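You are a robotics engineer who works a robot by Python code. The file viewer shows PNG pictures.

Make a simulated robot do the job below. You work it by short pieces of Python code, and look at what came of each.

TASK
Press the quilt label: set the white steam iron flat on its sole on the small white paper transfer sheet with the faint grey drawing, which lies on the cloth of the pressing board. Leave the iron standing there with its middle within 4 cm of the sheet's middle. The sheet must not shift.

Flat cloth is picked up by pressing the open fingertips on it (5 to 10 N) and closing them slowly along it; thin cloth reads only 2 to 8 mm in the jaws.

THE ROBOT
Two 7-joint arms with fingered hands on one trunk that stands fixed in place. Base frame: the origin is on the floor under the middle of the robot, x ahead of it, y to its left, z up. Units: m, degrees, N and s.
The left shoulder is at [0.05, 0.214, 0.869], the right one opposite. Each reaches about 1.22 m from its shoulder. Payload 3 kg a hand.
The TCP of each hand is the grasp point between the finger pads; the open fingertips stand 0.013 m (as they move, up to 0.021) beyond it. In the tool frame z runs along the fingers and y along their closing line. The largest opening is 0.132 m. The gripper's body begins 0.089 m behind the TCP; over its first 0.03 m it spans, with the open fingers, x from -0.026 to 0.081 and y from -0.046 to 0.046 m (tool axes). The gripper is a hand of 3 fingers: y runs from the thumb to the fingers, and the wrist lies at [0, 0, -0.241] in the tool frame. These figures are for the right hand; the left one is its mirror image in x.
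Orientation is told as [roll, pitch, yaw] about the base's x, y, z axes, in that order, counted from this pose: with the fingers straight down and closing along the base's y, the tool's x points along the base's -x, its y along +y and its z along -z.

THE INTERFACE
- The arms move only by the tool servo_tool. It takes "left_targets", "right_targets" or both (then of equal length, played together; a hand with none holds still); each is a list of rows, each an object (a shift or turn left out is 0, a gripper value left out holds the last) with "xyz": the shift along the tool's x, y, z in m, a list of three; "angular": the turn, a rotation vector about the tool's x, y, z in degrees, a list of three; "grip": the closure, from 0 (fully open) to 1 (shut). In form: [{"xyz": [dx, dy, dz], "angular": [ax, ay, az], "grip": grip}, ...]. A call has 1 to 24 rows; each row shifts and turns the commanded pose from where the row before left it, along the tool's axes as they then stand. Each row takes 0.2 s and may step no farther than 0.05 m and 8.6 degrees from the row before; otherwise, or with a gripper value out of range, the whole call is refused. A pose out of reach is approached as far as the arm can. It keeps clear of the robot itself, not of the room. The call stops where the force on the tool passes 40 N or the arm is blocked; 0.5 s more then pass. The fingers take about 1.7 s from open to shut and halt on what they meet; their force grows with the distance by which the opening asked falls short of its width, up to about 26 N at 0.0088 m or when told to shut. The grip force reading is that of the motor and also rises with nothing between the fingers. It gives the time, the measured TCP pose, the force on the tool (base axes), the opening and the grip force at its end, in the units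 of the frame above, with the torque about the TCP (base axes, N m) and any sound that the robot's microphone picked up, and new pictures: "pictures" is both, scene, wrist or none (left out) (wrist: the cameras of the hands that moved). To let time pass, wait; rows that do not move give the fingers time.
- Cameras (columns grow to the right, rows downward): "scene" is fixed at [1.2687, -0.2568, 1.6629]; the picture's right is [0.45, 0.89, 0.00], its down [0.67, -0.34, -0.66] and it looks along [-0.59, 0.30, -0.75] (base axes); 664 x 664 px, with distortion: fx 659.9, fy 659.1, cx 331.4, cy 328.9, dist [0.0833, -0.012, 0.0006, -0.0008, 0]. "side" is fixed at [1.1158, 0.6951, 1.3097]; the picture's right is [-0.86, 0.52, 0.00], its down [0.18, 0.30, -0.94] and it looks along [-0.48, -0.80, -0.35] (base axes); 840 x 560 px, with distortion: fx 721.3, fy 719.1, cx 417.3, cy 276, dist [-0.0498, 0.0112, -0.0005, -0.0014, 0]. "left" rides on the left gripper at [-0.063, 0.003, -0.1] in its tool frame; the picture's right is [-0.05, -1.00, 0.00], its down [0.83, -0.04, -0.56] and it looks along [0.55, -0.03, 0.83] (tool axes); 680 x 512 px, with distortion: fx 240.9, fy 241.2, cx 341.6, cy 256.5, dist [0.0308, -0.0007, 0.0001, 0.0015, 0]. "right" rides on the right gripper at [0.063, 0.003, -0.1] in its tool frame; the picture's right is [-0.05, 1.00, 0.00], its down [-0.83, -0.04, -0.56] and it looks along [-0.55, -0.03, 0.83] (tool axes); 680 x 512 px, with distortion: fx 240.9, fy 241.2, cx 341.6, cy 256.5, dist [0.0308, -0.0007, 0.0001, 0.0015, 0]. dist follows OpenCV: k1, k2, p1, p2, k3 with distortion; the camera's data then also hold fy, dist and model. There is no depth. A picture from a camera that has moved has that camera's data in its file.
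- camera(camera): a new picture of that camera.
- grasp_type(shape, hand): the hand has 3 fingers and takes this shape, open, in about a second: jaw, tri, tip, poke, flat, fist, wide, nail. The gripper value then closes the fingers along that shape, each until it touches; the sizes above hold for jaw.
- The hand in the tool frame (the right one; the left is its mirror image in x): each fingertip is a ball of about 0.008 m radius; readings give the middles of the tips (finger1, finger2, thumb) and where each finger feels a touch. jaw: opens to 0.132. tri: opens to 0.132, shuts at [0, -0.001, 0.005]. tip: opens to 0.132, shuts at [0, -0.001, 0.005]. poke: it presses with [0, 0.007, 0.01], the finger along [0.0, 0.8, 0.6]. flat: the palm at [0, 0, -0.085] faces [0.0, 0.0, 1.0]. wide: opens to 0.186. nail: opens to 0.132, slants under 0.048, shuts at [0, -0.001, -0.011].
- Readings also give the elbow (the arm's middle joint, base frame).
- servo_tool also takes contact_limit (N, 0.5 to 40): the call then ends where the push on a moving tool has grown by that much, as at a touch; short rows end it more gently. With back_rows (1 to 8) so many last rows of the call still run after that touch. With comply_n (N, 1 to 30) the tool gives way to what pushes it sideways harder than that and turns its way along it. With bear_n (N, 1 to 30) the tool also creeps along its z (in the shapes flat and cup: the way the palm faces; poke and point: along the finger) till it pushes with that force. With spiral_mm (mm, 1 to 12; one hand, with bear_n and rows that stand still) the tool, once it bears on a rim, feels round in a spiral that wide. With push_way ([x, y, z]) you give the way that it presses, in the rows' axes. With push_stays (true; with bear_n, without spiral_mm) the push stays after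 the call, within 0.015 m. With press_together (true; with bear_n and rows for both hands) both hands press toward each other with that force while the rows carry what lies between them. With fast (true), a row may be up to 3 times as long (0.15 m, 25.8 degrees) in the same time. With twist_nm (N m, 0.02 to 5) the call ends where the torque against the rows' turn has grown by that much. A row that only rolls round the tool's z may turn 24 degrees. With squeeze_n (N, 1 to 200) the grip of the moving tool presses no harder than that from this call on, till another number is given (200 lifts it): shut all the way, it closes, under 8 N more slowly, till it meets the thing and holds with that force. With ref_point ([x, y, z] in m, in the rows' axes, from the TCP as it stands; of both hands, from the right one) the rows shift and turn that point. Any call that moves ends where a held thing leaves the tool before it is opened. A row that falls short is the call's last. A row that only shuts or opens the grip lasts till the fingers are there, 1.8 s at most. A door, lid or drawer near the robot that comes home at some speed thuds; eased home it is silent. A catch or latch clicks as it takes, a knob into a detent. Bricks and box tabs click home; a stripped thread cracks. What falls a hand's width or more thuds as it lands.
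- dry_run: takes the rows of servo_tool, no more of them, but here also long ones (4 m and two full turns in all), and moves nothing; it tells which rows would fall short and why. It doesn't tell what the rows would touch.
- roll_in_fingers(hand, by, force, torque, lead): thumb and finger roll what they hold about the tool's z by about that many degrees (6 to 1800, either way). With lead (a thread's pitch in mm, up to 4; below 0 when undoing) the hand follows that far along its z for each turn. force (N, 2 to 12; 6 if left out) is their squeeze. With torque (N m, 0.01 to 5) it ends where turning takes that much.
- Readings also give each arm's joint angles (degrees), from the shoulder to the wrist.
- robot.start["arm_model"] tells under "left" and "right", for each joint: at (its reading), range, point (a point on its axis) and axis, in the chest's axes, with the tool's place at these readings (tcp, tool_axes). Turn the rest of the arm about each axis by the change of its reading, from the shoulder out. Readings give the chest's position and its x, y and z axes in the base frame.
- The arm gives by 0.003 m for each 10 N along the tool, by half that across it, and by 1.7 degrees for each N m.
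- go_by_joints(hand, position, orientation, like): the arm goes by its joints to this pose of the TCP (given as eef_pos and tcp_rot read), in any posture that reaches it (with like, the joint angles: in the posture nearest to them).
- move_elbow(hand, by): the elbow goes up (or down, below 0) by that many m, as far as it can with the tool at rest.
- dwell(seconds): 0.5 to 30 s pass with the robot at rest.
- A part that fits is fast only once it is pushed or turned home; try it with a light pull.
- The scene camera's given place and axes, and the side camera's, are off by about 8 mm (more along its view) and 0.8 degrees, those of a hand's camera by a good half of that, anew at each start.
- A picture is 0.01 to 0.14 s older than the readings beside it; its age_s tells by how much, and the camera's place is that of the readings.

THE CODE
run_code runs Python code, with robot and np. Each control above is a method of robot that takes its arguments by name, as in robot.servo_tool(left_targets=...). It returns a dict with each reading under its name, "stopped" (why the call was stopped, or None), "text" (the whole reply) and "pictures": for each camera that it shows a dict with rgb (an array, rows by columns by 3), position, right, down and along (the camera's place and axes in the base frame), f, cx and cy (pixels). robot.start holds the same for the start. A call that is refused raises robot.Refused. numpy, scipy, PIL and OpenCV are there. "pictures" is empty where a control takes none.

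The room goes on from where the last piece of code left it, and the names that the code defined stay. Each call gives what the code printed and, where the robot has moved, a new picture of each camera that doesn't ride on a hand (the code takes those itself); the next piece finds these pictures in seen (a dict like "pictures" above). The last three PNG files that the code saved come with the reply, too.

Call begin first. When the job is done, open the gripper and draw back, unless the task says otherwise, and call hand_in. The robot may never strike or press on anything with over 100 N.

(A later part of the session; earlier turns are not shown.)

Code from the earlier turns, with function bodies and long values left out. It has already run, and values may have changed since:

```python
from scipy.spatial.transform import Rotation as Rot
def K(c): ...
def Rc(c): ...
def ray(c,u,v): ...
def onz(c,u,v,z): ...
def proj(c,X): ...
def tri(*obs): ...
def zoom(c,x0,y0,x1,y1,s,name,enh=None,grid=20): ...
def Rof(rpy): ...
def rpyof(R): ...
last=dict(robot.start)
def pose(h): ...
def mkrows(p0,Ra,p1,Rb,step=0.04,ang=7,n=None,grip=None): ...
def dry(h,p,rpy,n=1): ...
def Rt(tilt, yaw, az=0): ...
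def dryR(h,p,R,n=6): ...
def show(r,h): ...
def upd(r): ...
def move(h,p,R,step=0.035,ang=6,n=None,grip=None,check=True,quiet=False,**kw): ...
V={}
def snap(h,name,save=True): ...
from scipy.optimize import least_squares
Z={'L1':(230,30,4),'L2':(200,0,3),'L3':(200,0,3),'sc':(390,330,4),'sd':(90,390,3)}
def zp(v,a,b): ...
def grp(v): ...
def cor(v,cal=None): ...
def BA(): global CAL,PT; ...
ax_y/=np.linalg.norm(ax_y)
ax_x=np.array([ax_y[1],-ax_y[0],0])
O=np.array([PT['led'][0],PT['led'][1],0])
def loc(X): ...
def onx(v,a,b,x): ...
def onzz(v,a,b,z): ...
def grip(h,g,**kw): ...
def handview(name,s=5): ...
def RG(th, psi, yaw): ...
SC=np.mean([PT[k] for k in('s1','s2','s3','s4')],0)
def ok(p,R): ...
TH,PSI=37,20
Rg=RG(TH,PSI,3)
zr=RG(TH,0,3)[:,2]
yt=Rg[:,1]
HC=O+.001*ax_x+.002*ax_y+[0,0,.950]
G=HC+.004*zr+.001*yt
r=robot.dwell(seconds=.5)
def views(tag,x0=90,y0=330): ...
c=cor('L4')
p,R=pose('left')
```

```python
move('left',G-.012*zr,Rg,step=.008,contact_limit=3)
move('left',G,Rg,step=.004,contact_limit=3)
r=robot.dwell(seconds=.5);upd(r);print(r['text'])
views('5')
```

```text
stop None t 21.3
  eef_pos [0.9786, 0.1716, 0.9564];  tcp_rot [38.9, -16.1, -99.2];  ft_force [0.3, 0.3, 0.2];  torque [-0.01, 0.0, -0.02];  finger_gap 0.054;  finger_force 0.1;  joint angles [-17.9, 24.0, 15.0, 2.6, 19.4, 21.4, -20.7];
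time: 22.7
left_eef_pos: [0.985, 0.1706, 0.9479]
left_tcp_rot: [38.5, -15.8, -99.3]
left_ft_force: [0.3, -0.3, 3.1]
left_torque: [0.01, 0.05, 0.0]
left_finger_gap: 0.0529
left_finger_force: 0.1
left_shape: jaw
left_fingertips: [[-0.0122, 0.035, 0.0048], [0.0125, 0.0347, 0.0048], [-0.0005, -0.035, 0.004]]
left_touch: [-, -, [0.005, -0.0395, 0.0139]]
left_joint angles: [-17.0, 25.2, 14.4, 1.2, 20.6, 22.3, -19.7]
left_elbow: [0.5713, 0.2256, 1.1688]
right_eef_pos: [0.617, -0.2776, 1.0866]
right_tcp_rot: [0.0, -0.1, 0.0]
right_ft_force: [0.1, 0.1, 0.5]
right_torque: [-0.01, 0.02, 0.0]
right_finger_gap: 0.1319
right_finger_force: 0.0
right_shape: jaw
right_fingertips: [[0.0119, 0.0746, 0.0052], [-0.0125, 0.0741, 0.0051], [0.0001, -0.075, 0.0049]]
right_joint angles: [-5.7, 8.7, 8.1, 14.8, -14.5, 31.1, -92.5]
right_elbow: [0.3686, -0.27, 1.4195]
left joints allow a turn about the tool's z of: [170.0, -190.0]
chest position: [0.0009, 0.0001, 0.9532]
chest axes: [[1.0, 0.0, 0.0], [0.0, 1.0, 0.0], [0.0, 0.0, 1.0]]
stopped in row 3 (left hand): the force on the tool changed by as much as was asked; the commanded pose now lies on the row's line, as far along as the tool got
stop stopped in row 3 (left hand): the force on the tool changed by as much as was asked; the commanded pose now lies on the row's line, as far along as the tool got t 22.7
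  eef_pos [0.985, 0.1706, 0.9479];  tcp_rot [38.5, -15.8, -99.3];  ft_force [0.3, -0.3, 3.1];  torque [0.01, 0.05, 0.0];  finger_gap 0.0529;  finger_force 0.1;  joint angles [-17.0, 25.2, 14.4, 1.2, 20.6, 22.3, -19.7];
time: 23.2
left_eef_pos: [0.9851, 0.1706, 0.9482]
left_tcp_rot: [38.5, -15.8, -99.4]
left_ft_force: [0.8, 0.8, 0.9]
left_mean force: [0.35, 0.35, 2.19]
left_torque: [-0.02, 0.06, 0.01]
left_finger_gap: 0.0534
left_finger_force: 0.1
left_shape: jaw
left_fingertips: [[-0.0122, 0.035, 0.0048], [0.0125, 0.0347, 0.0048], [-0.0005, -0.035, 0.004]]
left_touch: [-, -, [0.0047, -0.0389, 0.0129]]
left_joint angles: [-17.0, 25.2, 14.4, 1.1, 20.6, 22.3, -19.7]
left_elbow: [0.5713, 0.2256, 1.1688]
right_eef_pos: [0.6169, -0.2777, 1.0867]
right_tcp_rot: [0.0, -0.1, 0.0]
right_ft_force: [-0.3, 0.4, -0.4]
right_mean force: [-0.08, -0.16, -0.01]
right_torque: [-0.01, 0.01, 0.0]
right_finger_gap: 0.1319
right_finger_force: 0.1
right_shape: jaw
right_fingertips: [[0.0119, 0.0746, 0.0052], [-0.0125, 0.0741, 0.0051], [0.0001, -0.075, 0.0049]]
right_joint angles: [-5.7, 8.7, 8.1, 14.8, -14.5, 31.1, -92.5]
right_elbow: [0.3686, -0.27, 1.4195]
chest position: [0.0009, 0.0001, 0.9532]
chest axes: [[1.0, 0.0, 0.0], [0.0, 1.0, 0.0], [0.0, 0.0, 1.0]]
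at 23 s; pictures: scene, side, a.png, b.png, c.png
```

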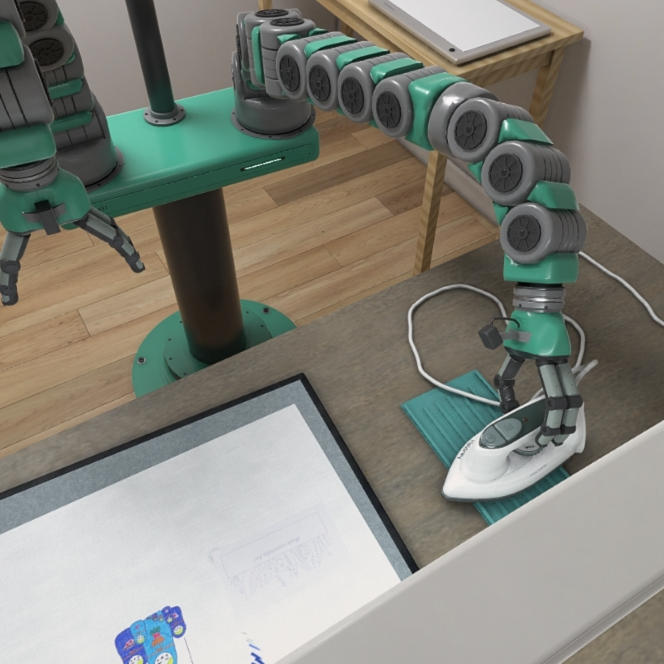

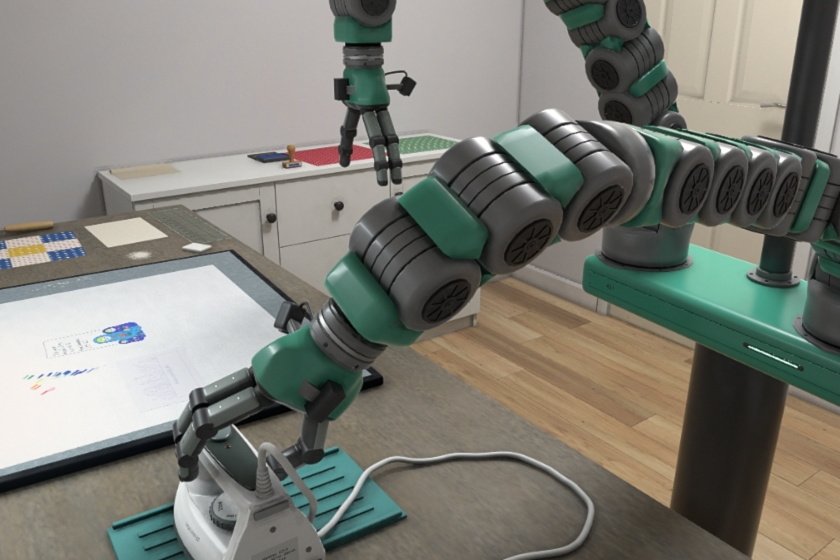

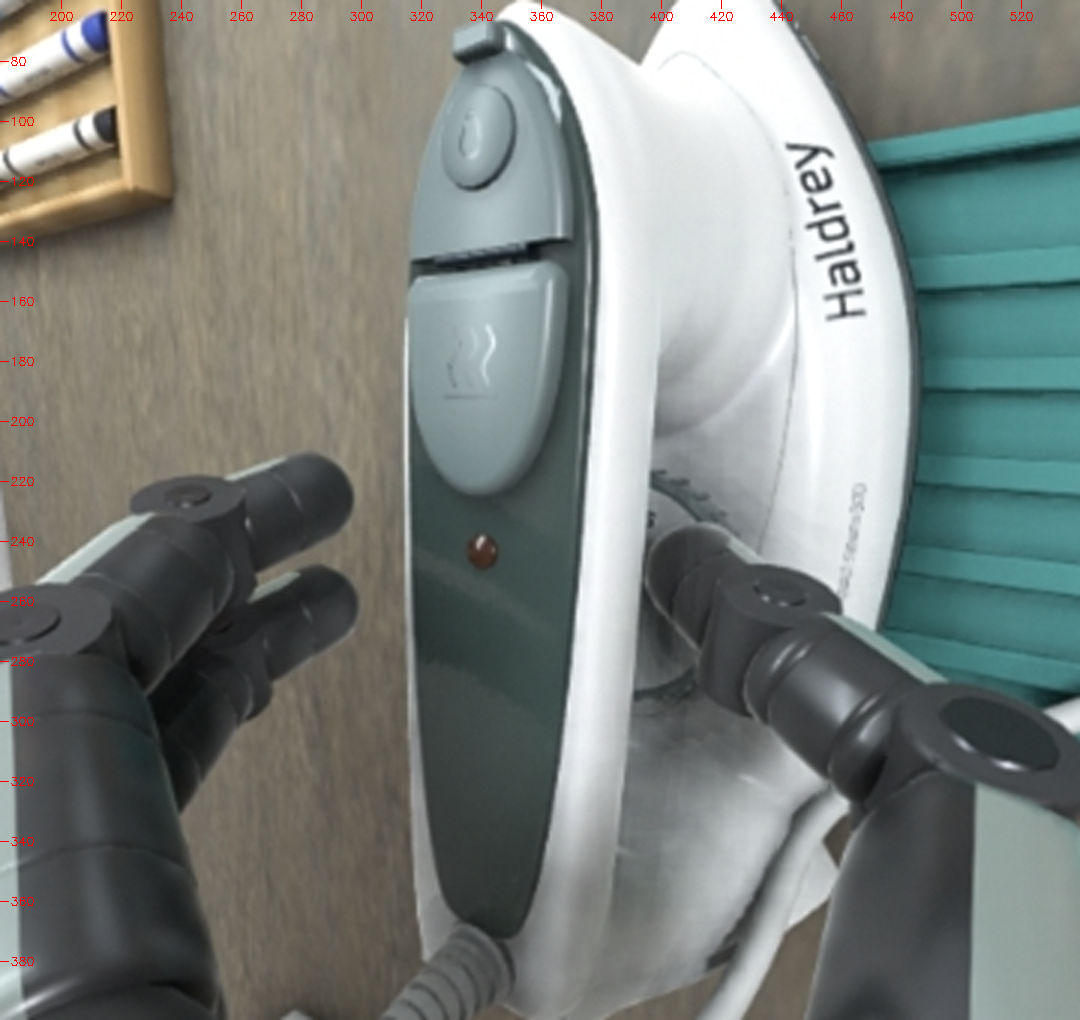

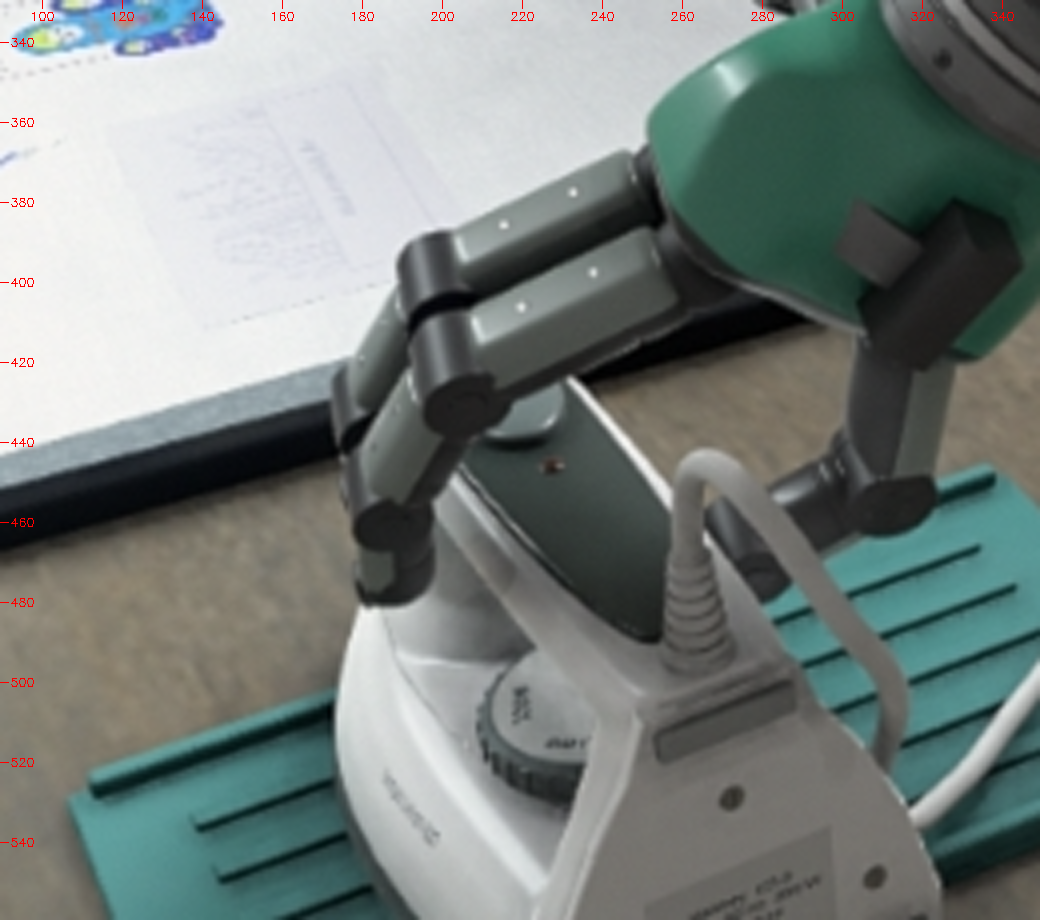

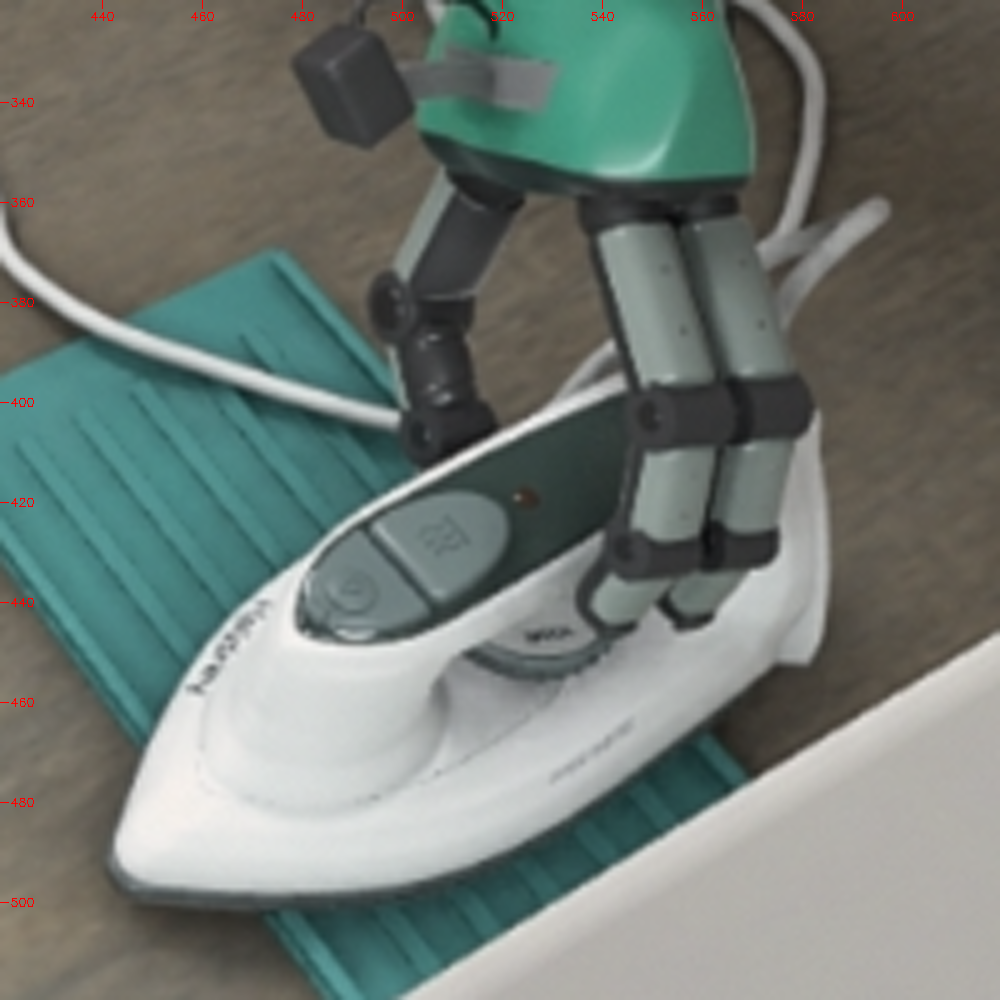

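```python
def rel(h,d,n=1,grip=None,**kw):
    p,R=pose(h);row={'xyz':(R.T@np.array(d,float)/n).tolist()}
    if grip is not None: row['grip']=grip
    r=robot.servo_tool(**{h+'_targets':[row]*n},**kw);upd(r)
    if r['stopped']: print(r['stopped'])
    return r
def st(t=.5):
    r=robot.dwell(seconds=t);upd(r)
    print(r['left_eef_pos'],r['left_tcp_rot'],'F',r['left_mean force'],'T',r['left_torque'],'gap',r['left_finger_gap'],r['left_finger_force'],'\n   tips',r['left_fingertips'],'touch',r.get('left_touch'))
    for l in r['text'].split('\n'):
        if 'sound' in l or 'heard' in l: print(l)
    return r
rel('left',[-.0005,0,.0015]);st()
for g in (.65,.70,.74):
    grip('left',g);st()
views('6')
```

```text
[0.9854, 0.1707, 0.9501] [38.5, -15.8, -99.4] F [-0.54, 0.19, 1.1] T [0.05, 0.05, 0.02] gap 0.0542 0.0 
   tips [[-0.0122, 0.035, 0.0048], [0.0125, 0.0347, 0.0048], [-0.0001, -0.0374, 0.0041]] touch None
[0.9855, 0.1707, 0.9501] [38.6, -15.8, -99.5] F [-0.28, -0.15, -0.18] T [-0.01, -0.02, 0.02] gap 0.0462 0.0 
   tips [[-0.012, 0.0301, 0.0058], [0.012, 0.0294, 0.0049], [-0.0001, -0.0333, 0.0035]] touch None
[0.9855, 0.1707, 0.95] [38.6, -15.8, -99.5] F [-0.05, 0.18, 0.12] T [0.01, 0.03, 0.02] gap 0.0396 0.0 
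   tips [[-0.0123, 0.0279, 0.0061], [0.012, 0.0263, 0.0049], [-0.0002, -0.029, 0.0041]] touch None
[0.9855, 0.1707, 0.95] [38.6, -15.8, -99.5] F [0.0, 0.16, -0.33] T [-0.03, 0.04, 0.01] gap 0.0331 0.1 
   tips [[-0.0127, 0.0252, 0.005], [0.0124, 0.0245, 0.0048], [0.0005, -0.0265, 0.0054]] touch None
at 29 s; pictures: scene, side, a.png, b.png, c.png
```

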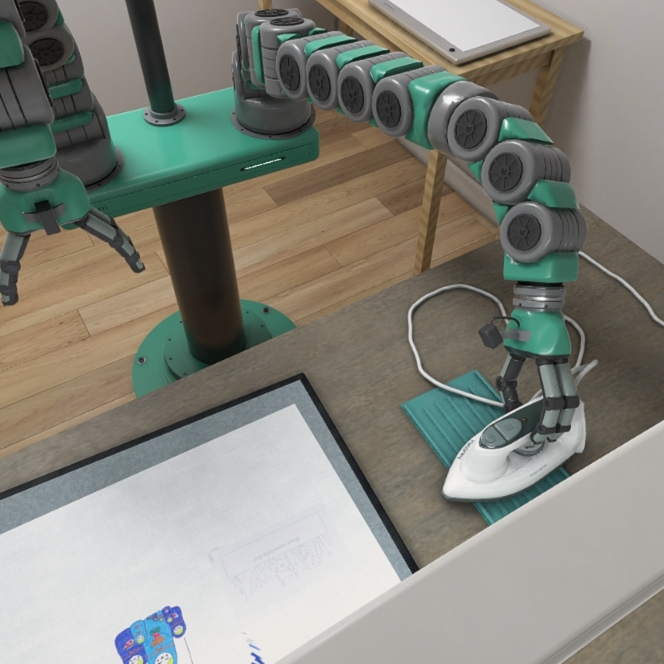

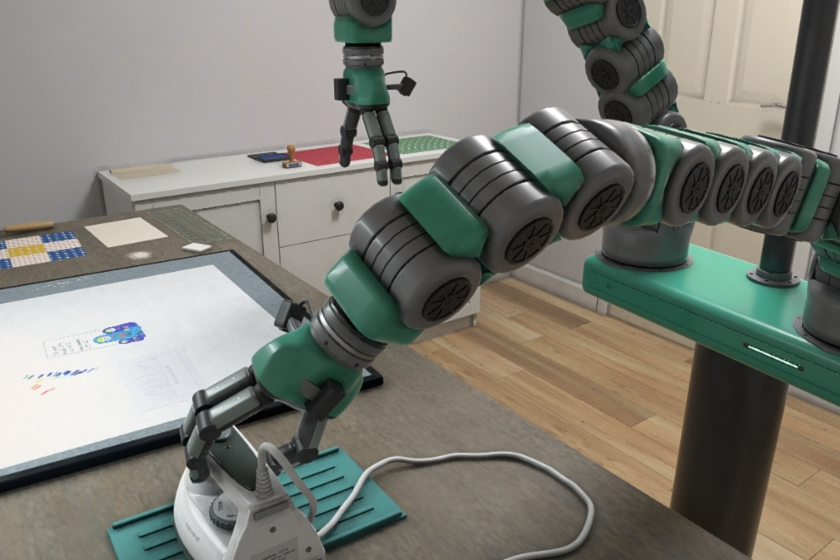

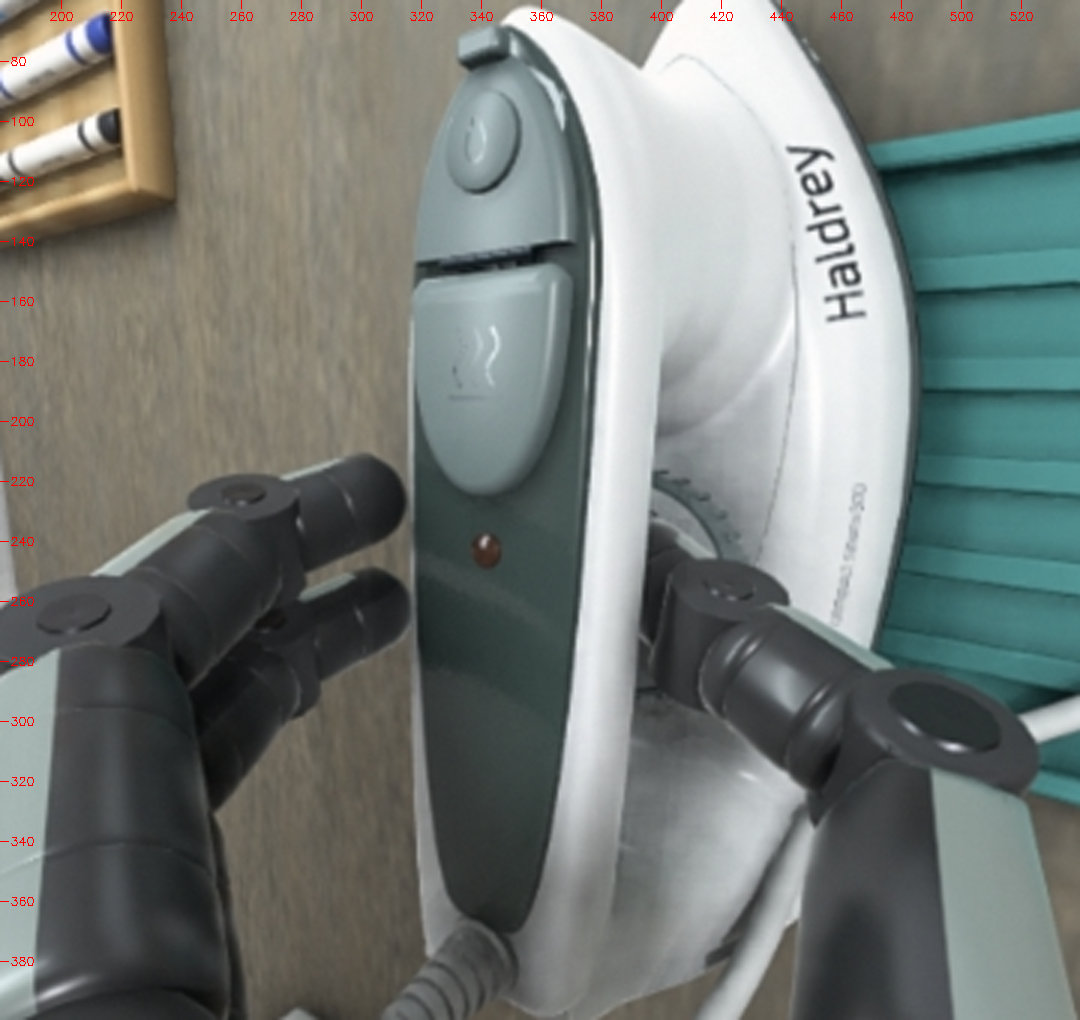

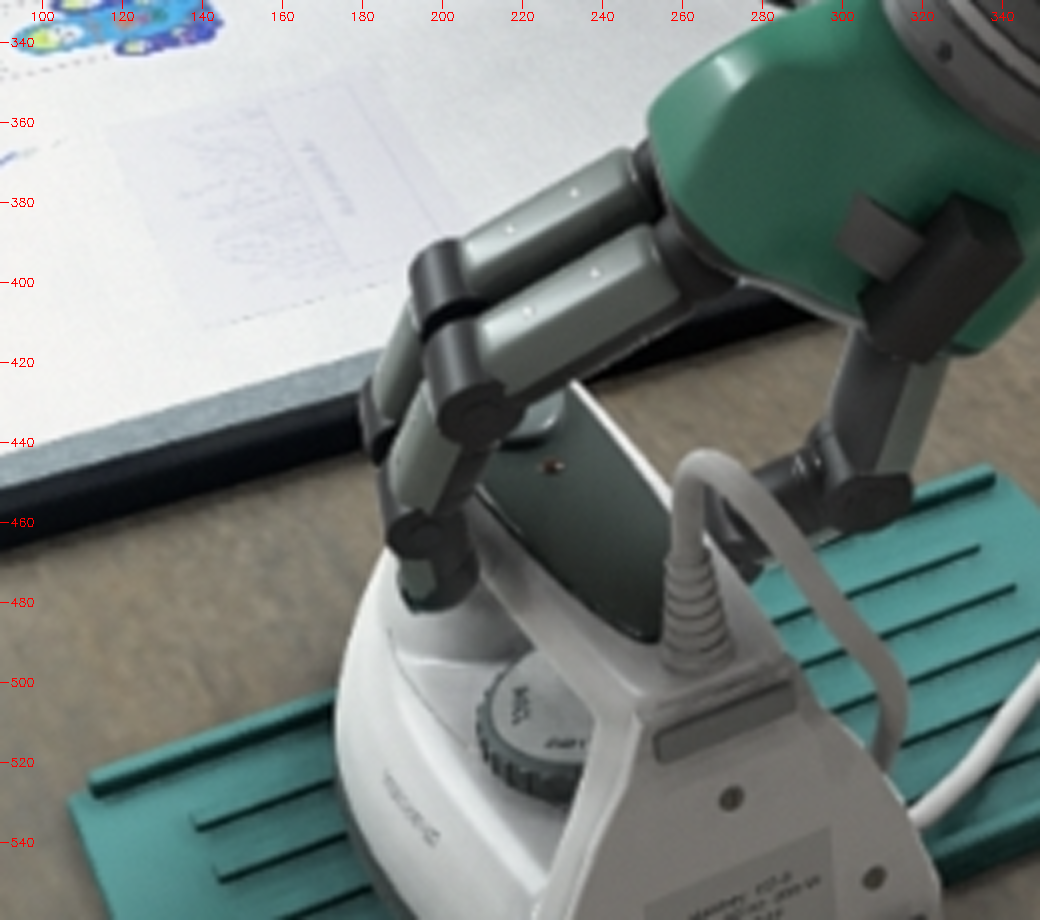

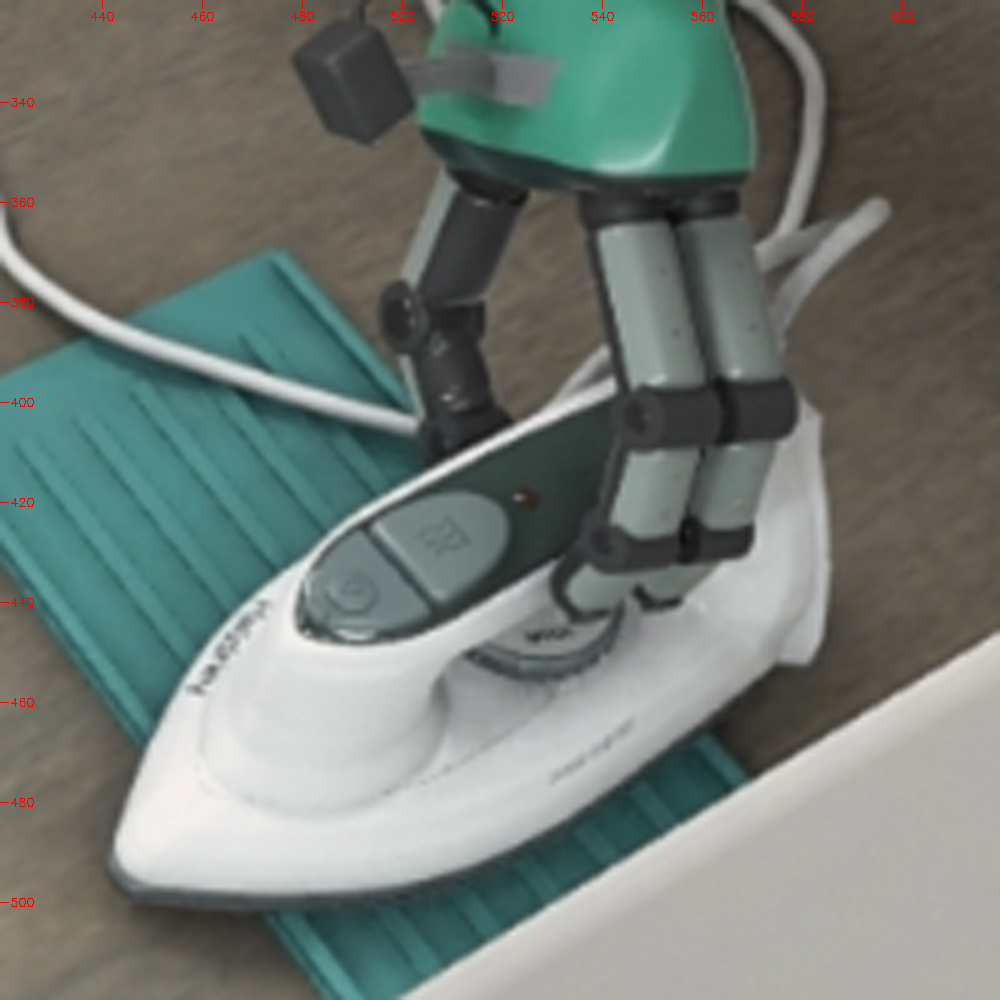

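```python
def touches():
    p,R=pose('left')
    t=last.get('left_touch')
    if t is None: return
    print('  local',[None if (x is None or isinstance(x,str)) else (loc(p+R@np.array(x))).round(4).tolist() for x in t])
for g in (.77,.80):
    last.pop('left_touch',None);grip('left',g);r=st();print(type(r.get('left_touch')))
    try: touches()
    except Exception as e: print(e)
views('7')
```

```text
[0.9851, 0.1705, 0.9518] [38.7, -15.8, -99.5] F [-1.27, 0.5, -0.32] T [0.04, -0.02, -0.02] gap 0.0307 0.9 
   tips [[-0.0113, 0.0238, 0.0049], [0.0115, 0.0232, 0.005], [-0.0005, -0.0264, 0.0051]] touch [None, None, [-0.0009, -0.0199, -0.0024]]
<class 'list'>
  local [None, None, [-0.0139, 0.0017, 0.9419]]
[0.9853, 0.1719, 0.9505] [38.8, -15.8, -99.5] F [0.03, 0.41, -1.96] T [0.0, -0.08, 0.04] gap 0.0288 7.6 
   tips [[-0.0116, 0.0233, 0.0044], [0.0123, 0.0206, 0.0053], [0.0004, -0.0233, 0.0041]] touch [[-0.0109, 0.0177, 0.0059], [0.0107, 0.0152, 0.0004], [-0.0012, -0.0195, -0.0024]]
<class 'list'>
  local [[0.019, -0.0092, 0.9597], [0.0184, 0.013, 0.9565], [-0.0134, 0.0028, 0.9409]]
at 33 s; pictures: scene, side, a.png, b.png, c.png
```

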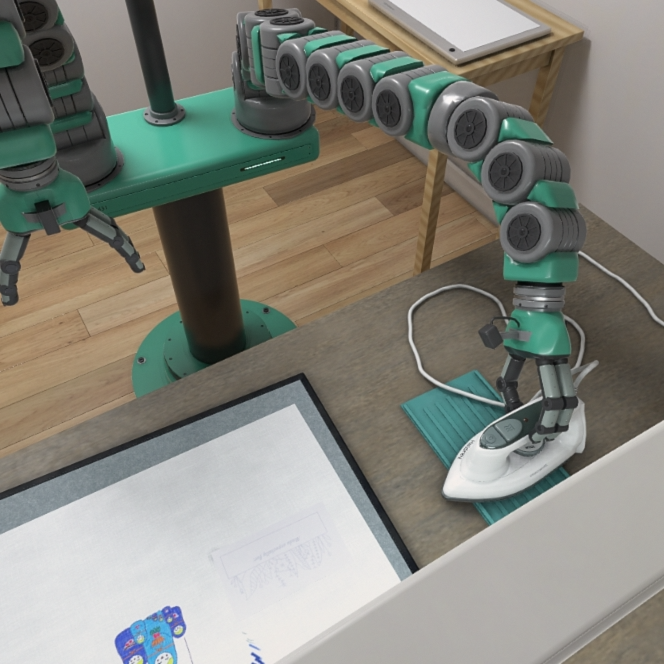

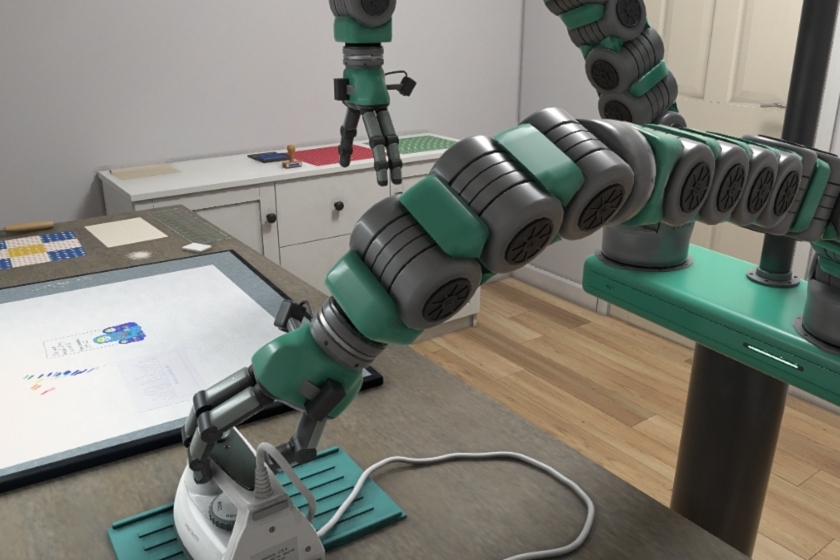

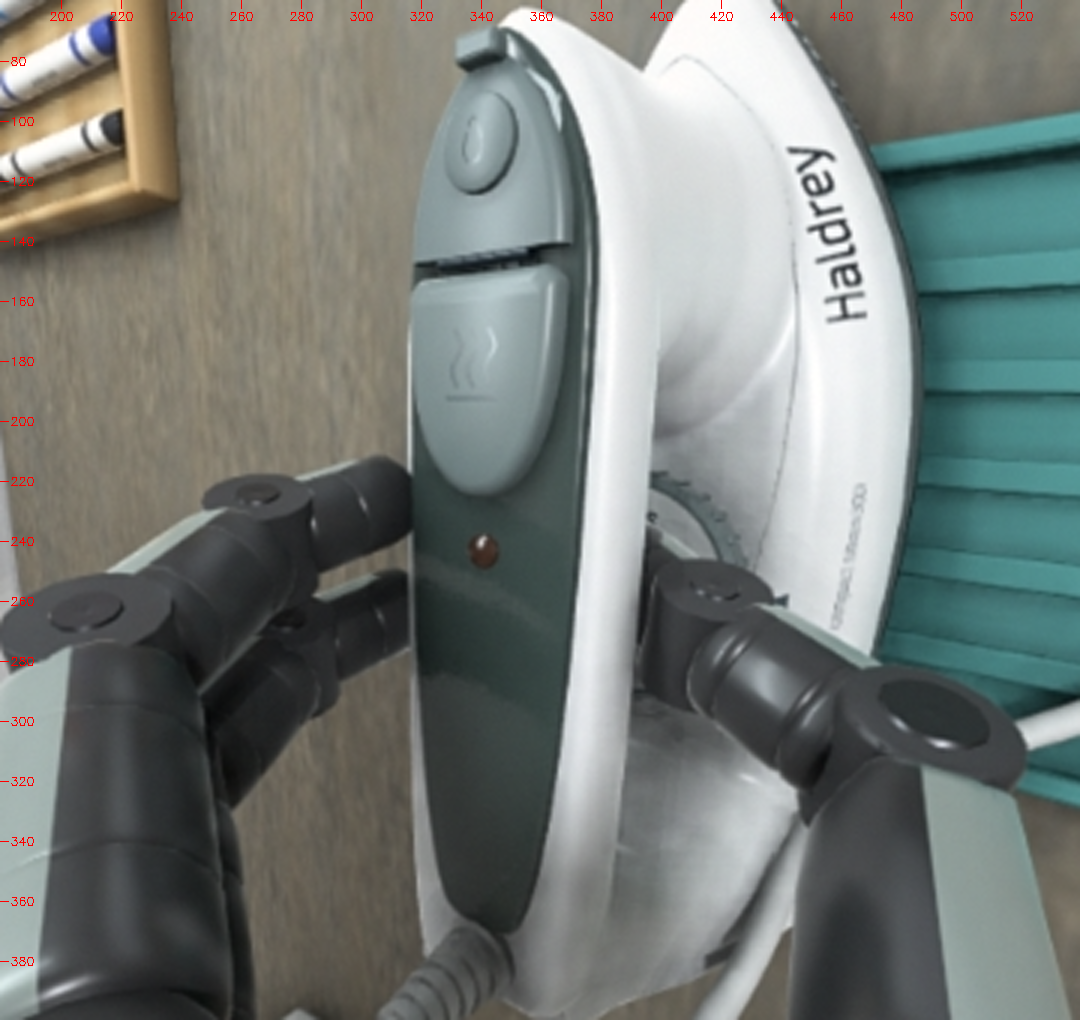

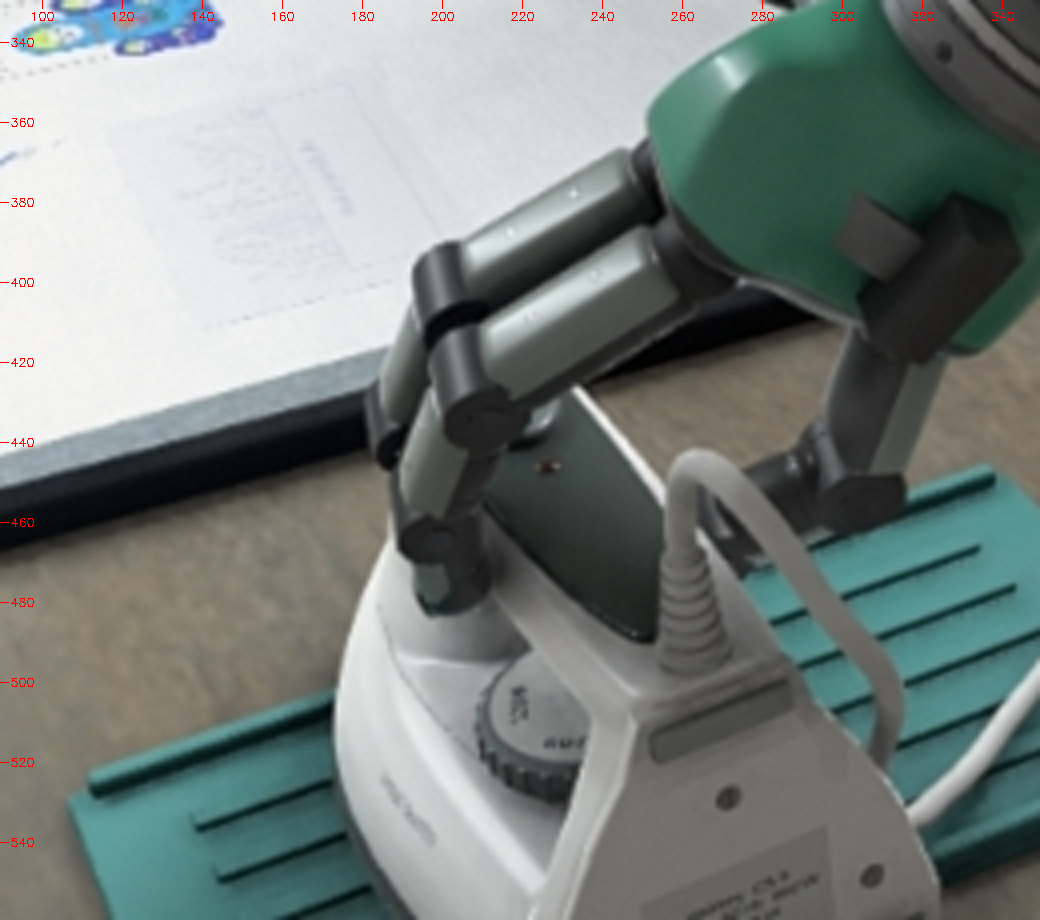

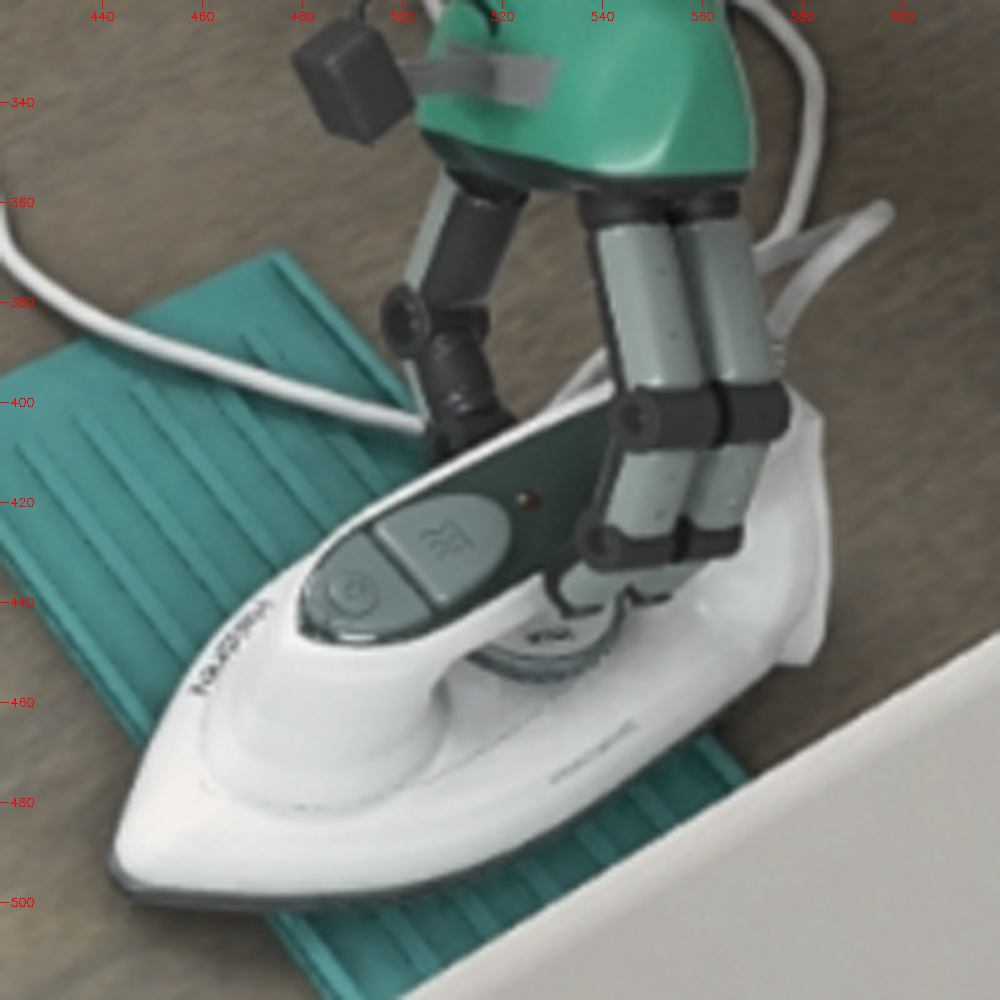

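```python
for g in (.83,.86):
    grip('left',g);st();touches()
snap('left','L8a',False)
rel('left',[0,0,.004],2);st();touches()
rel('left',[0,0,.004],2);st();touches()
views('8')
```

```text
[0.9857, 0.1717, 0.9502] [38.9, -15.9, -99.5] F [0.76, 0.22, -2.65] T [-0.07, -0.14, 0.06] gap 0.0286 18.6 
   tips [[-0.0116, 0.0233, 0.0044], [0.0111, 0.0203, 0.0038], [0.0, -0.022, 0.0042]] touch [[-0.0108, 0.0165, 0.0053], [0.0104, 0.0153, 0.0008], [-0.0012, -0.0193, -0.003]]
  local [[0.0181, -0.0091, 0.9592], [0.019, 0.0123, 0.956], [-0.0131, 0.0028, 0.9411]]
[0.9859, 0.1718, 0.9503] [39.0, -15.9, -99.5] F [1.42, -0.29, -2.73] T [-0.11, -0.22, 0.07] gap 0.0286 25.9 
   tips [[-0.0113, 0.0223, 0.0041], [0.0115, 0.019, 0.0038], [-0.0004, -0.0212, 0.0022]] touch [[-0.0116, 0.017, 0.0047], [0.0097, 0.0152, 0.0008], [-0.0007, -0.0189, -0.0053]]
  local [[0.0182, -0.0096, 0.9603], [0.019, 0.0118, 0.9562], [-0.0138, 0.0041, 0.943]]
[0.9847, 0.1723, 0.9536] [38.9, -15.7, -99.6] F [-0.04, 1.36, -5.21] T [-0.03, -0.17, -0.09] gap 0.02 5.6 
   tips [[-0.012, 0.0167, 0.0047], [0.0118, 0.0134, 0.0031], [0.0001, -0.0164, 0.0027]] touch [[-0.0113, 0.011, 0.003], None, [-0.0023, -0.0206, -0.0189]]
  local [[0.0113, -0.0082, 0.9611], None, [-0.0244, 0.0079, 0.9559]]
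[0.9864, 0.1706, 0.9582] [39.0, -15.8, -99.6] F [0.09, -0.14, -6.98] T [-0.04, -0.19, -0.01] gap 0.0208 6.6 
   tips [[-0.0119, 0.0164, 0.0041], [0.0116, 0.0138, 0.0044], [0.0005, -0.0186, 0.0036]] touch [[-0.0118, 0.009, 0.0017], None, [-0.0018, -0.0236, -0.0193]]
  local [[0.0105, -0.01, 0.9656], None, [-0.0253, 0.0067, 0.9588]]
at 38 s; pictures: scene, side, a.png, b.png, c.png
```

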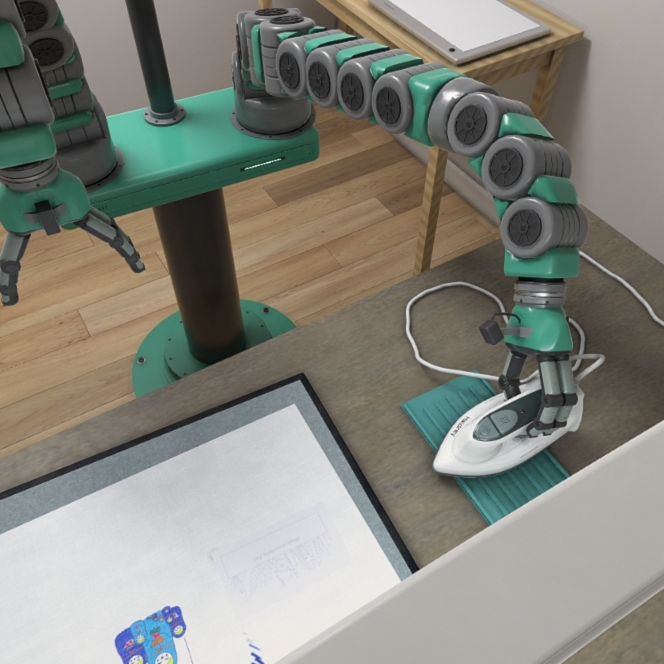

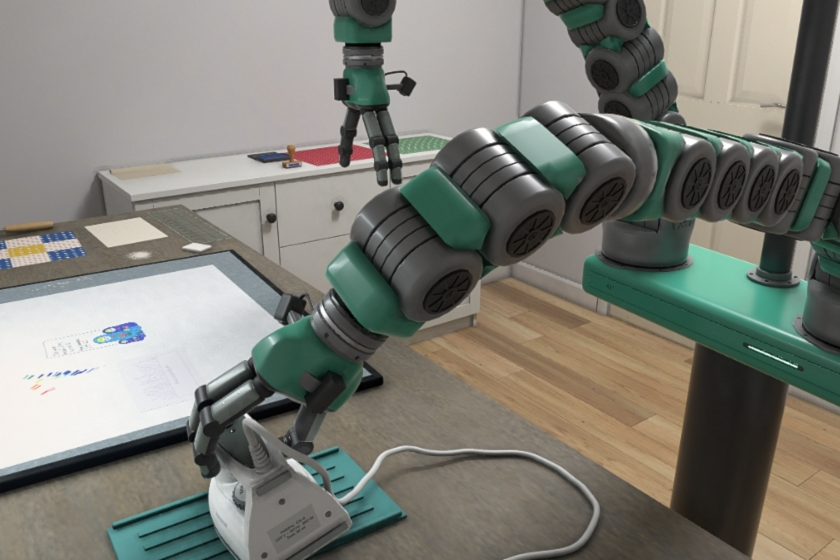

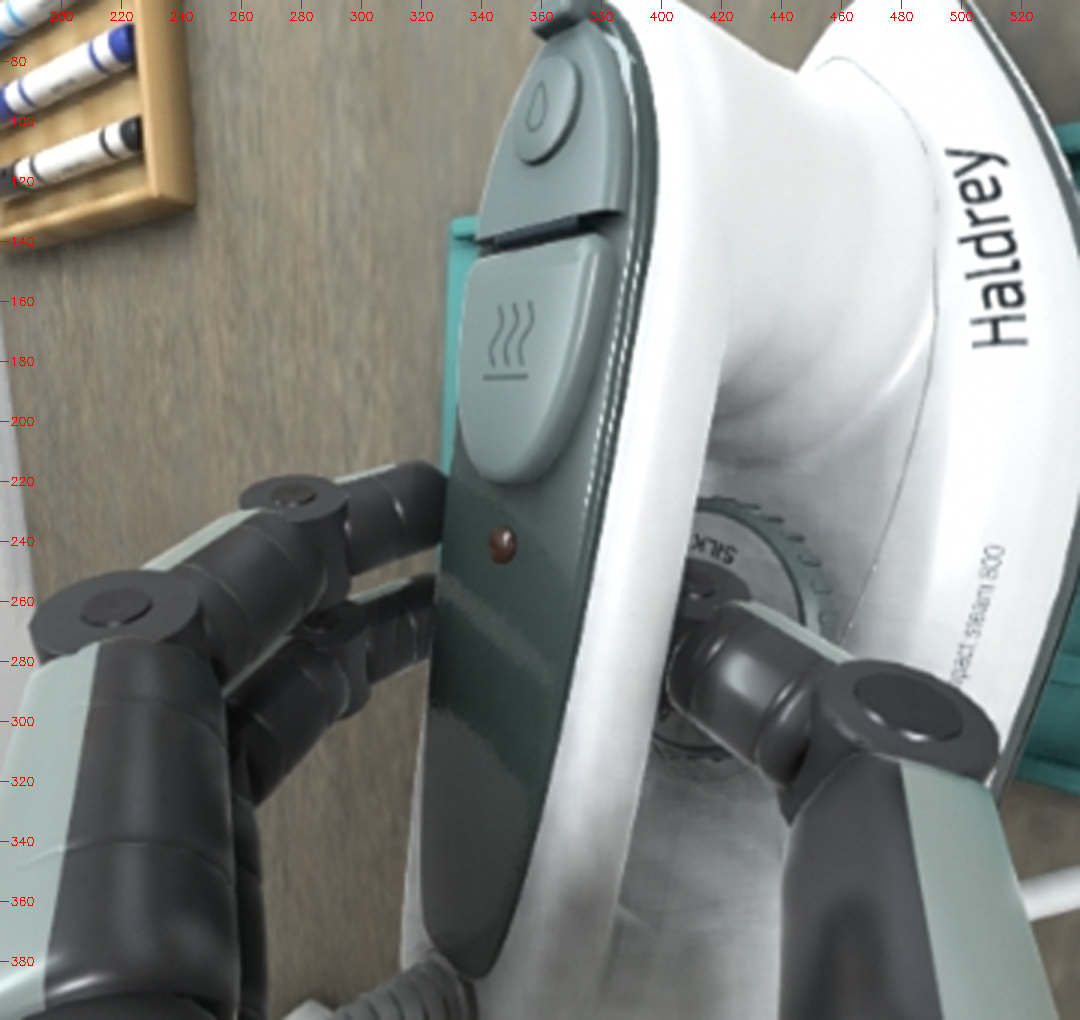

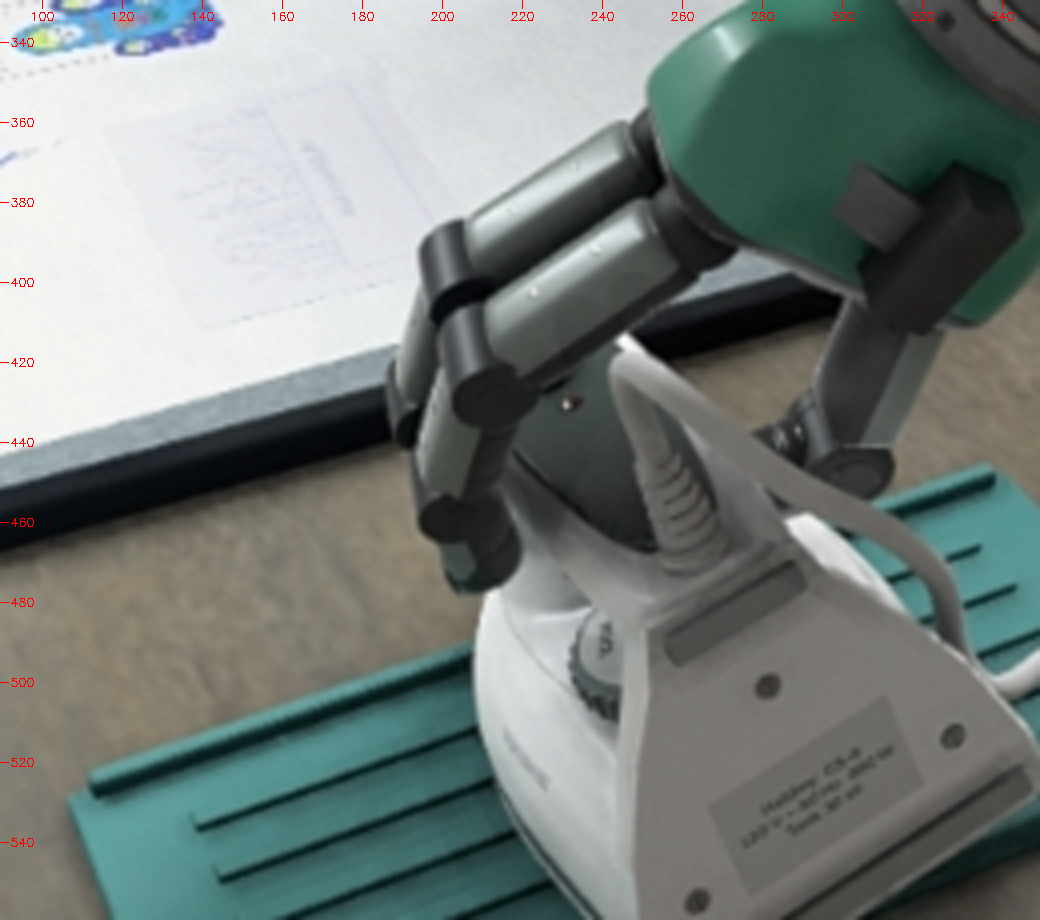

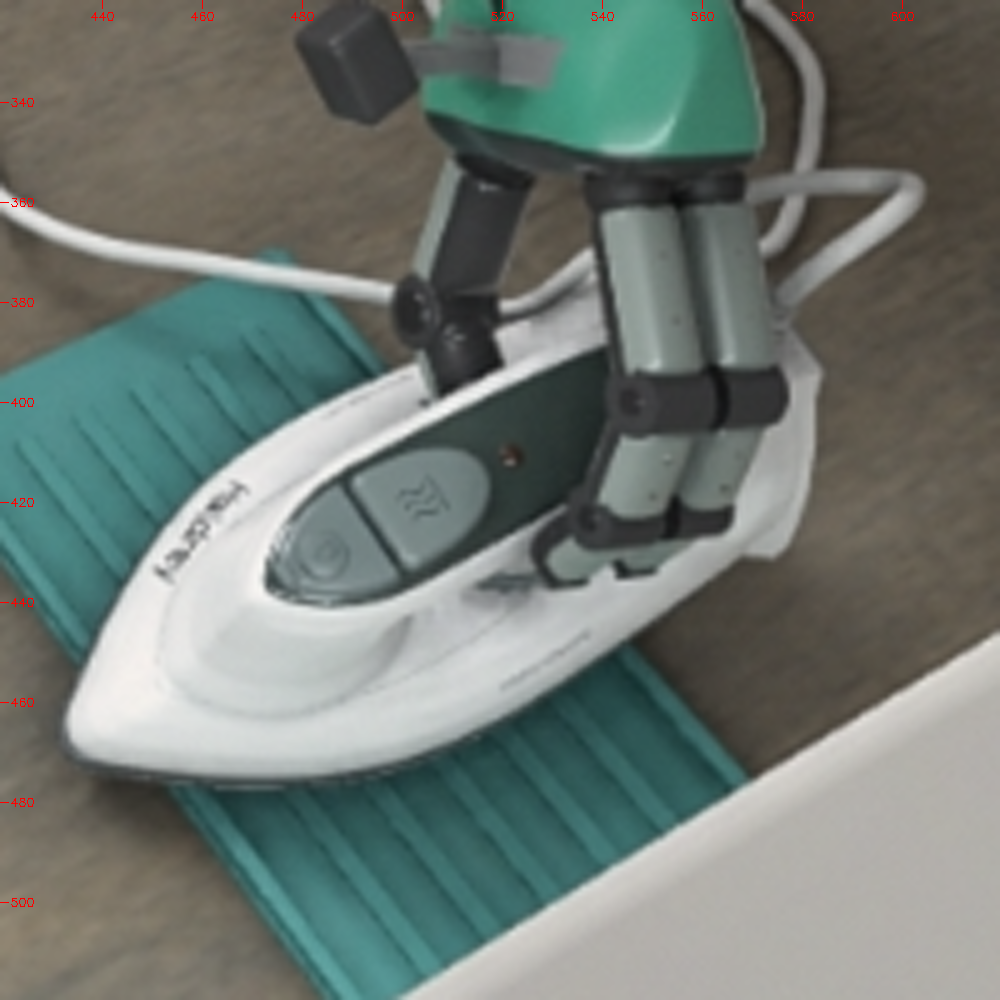

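```python
B0=np.array([ax_x,ax_y,[0,0,1]]).T
ZS=0.867
def L(X): return loc(X)-[0.001,0,ZS]      # iron frame: origin on the sole under the lamp
def ony(v,u,w,y):
    o,d=ray(cor(v),u,w);t=(y-(o-O)@ax_y)/(d@ax_y);return o+d*t
def zz(k,a,b):
    x0,y0,s={'sd':(90,330,4),'sc':(420,320,5),'L':(180,60,3)}[k];return (x0+a/s-.5,y0+b/s-.5)
M={k:L(PT[k]) for k in('led','nub','tip','btnend','darkend','arrow','heel','heeltop')}
M['scT']=L(ony('sd4',*zz('sd',732,797),.0815));M['scR']=L(ony('sd4',*zz('sd',875,877),.0815))
M['scL']=M['scR']*[-1,1,1]+[2*M['scT'][0],0,0]
for k in M: print(k,M[k].round(4))
def fit(obs,x0=None):
    def res(x):
        R=Rot.from_euler('xyz',x[3:]).as_matrix()
        return np.concatenate([proj(cor(v),x[:3]+R@M[k])[0]-np.array(p) for v,k,p in obs])
    if x0 is None: x0=np.r_[pose('left')[0]-[0,0,.085],0,0,0]
    s=least_squares(res,x0,x_scale=.01)
    print('origin',s.x[:3].round(4),'pitch(x),roll(y),yaw',np.degrees(s.x[3:]).round(1),'res',np.abs(s.fun).reshape(-1,2).max(1).round(1))
    return s.x
x4=fit([('sd4','scT',zz('sd',732,797)),('sd4','scR',zz('sd',875,877)),('sd4','led',zz('sd',552,466)),('sc4','led',zz('sc',526,497)),('sc4','tip',zz('sc',112,875)),('L4','led',zz('L',479,516)),('L4','nub',zz('L',475,157))])
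x8=fit([('sd8','scT',zz('sd',767,686)),('sd8','scR',zz('sd',953,736)),('sd8','scL',zz('sd',697,901)),('sd8','led',zz('sd',571,403)),('sc8','led',zz('sc',511,457)),('sc8','tip',zz('sc',64,742)),('L8','led',zz('L',502,545)),('L8','nub',zz('L',560,15))])
R8=Rot.from_euler('xyz',x8[3:]).as_matrix()
print('sole pts',[(x8[:3]+R8@np.array(q)).round(4) for q in ([.045,.06,0],[-.045,.06,0],[.045,-.02,0],[0,-.11,0])],'handle',x8[:3]+R8@[0,0,.083])
r=st(2)
```

```text
led [-0.001   0.      0.0946]
nub [ 0.     -0.0663  0.0992]
tip [ 0.0004 -0.1112  0.0038]
btnend [-0.0001 -0.0085  0.0951]
darkend [-0.0001  0.0671  0.0912]
arrow [-0.031   0.0131  0.0354]
heel [-0.0462  0.0806  0.0111]
heeltop [-0.019   0.0813  0.0897]
scT [-0.0037  0.0815  0.063 ]
scR [-0.0324  0.0815  0.0291]
scL [0.025  0.0815 0.0291]
origin [0.9819 0.167  0.8654] pitch(x),roll(y),yaw [0.3 0.1 2.9] res [0.4 0.4 0.3 2.1 1.  2.4 0.3]
origin [0.9513 0.1765 0.8803] pitch(x),roll(y),yaw [ 8.  15.6  1.5] res [0.4 0.3 0.7 2.  2.1 1.4 2.9 1.2]
sole pts [array([0.9954, 0.237 , 0.8763]), array([0.9087, 0.2348, 0.9005]), array([0.9944, 0.1578, 0.8655]), array([0.9499, 0.0675, 0.8655])] handle [0.97371547 0.16543636 0.9594769 ]
[0.9863, 0.1706, 0.9582] [39.0, -15.8, -99.6] F [0.03, 0.09, -6.9] T [-0.02, -0.22, 0.02] gap 0.0209 7.1 
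   tips [[-0.0119, 0.0164, 0.0041], [0.0116, 0.0138, 0.0044], [0.0003, -0.0182, 0.0036]] touch [[-0.0119, 0.0102, 0.0014], None, [-0.002, -0.0219, -0.019]]
at 40 s; pictures: scene, side
```

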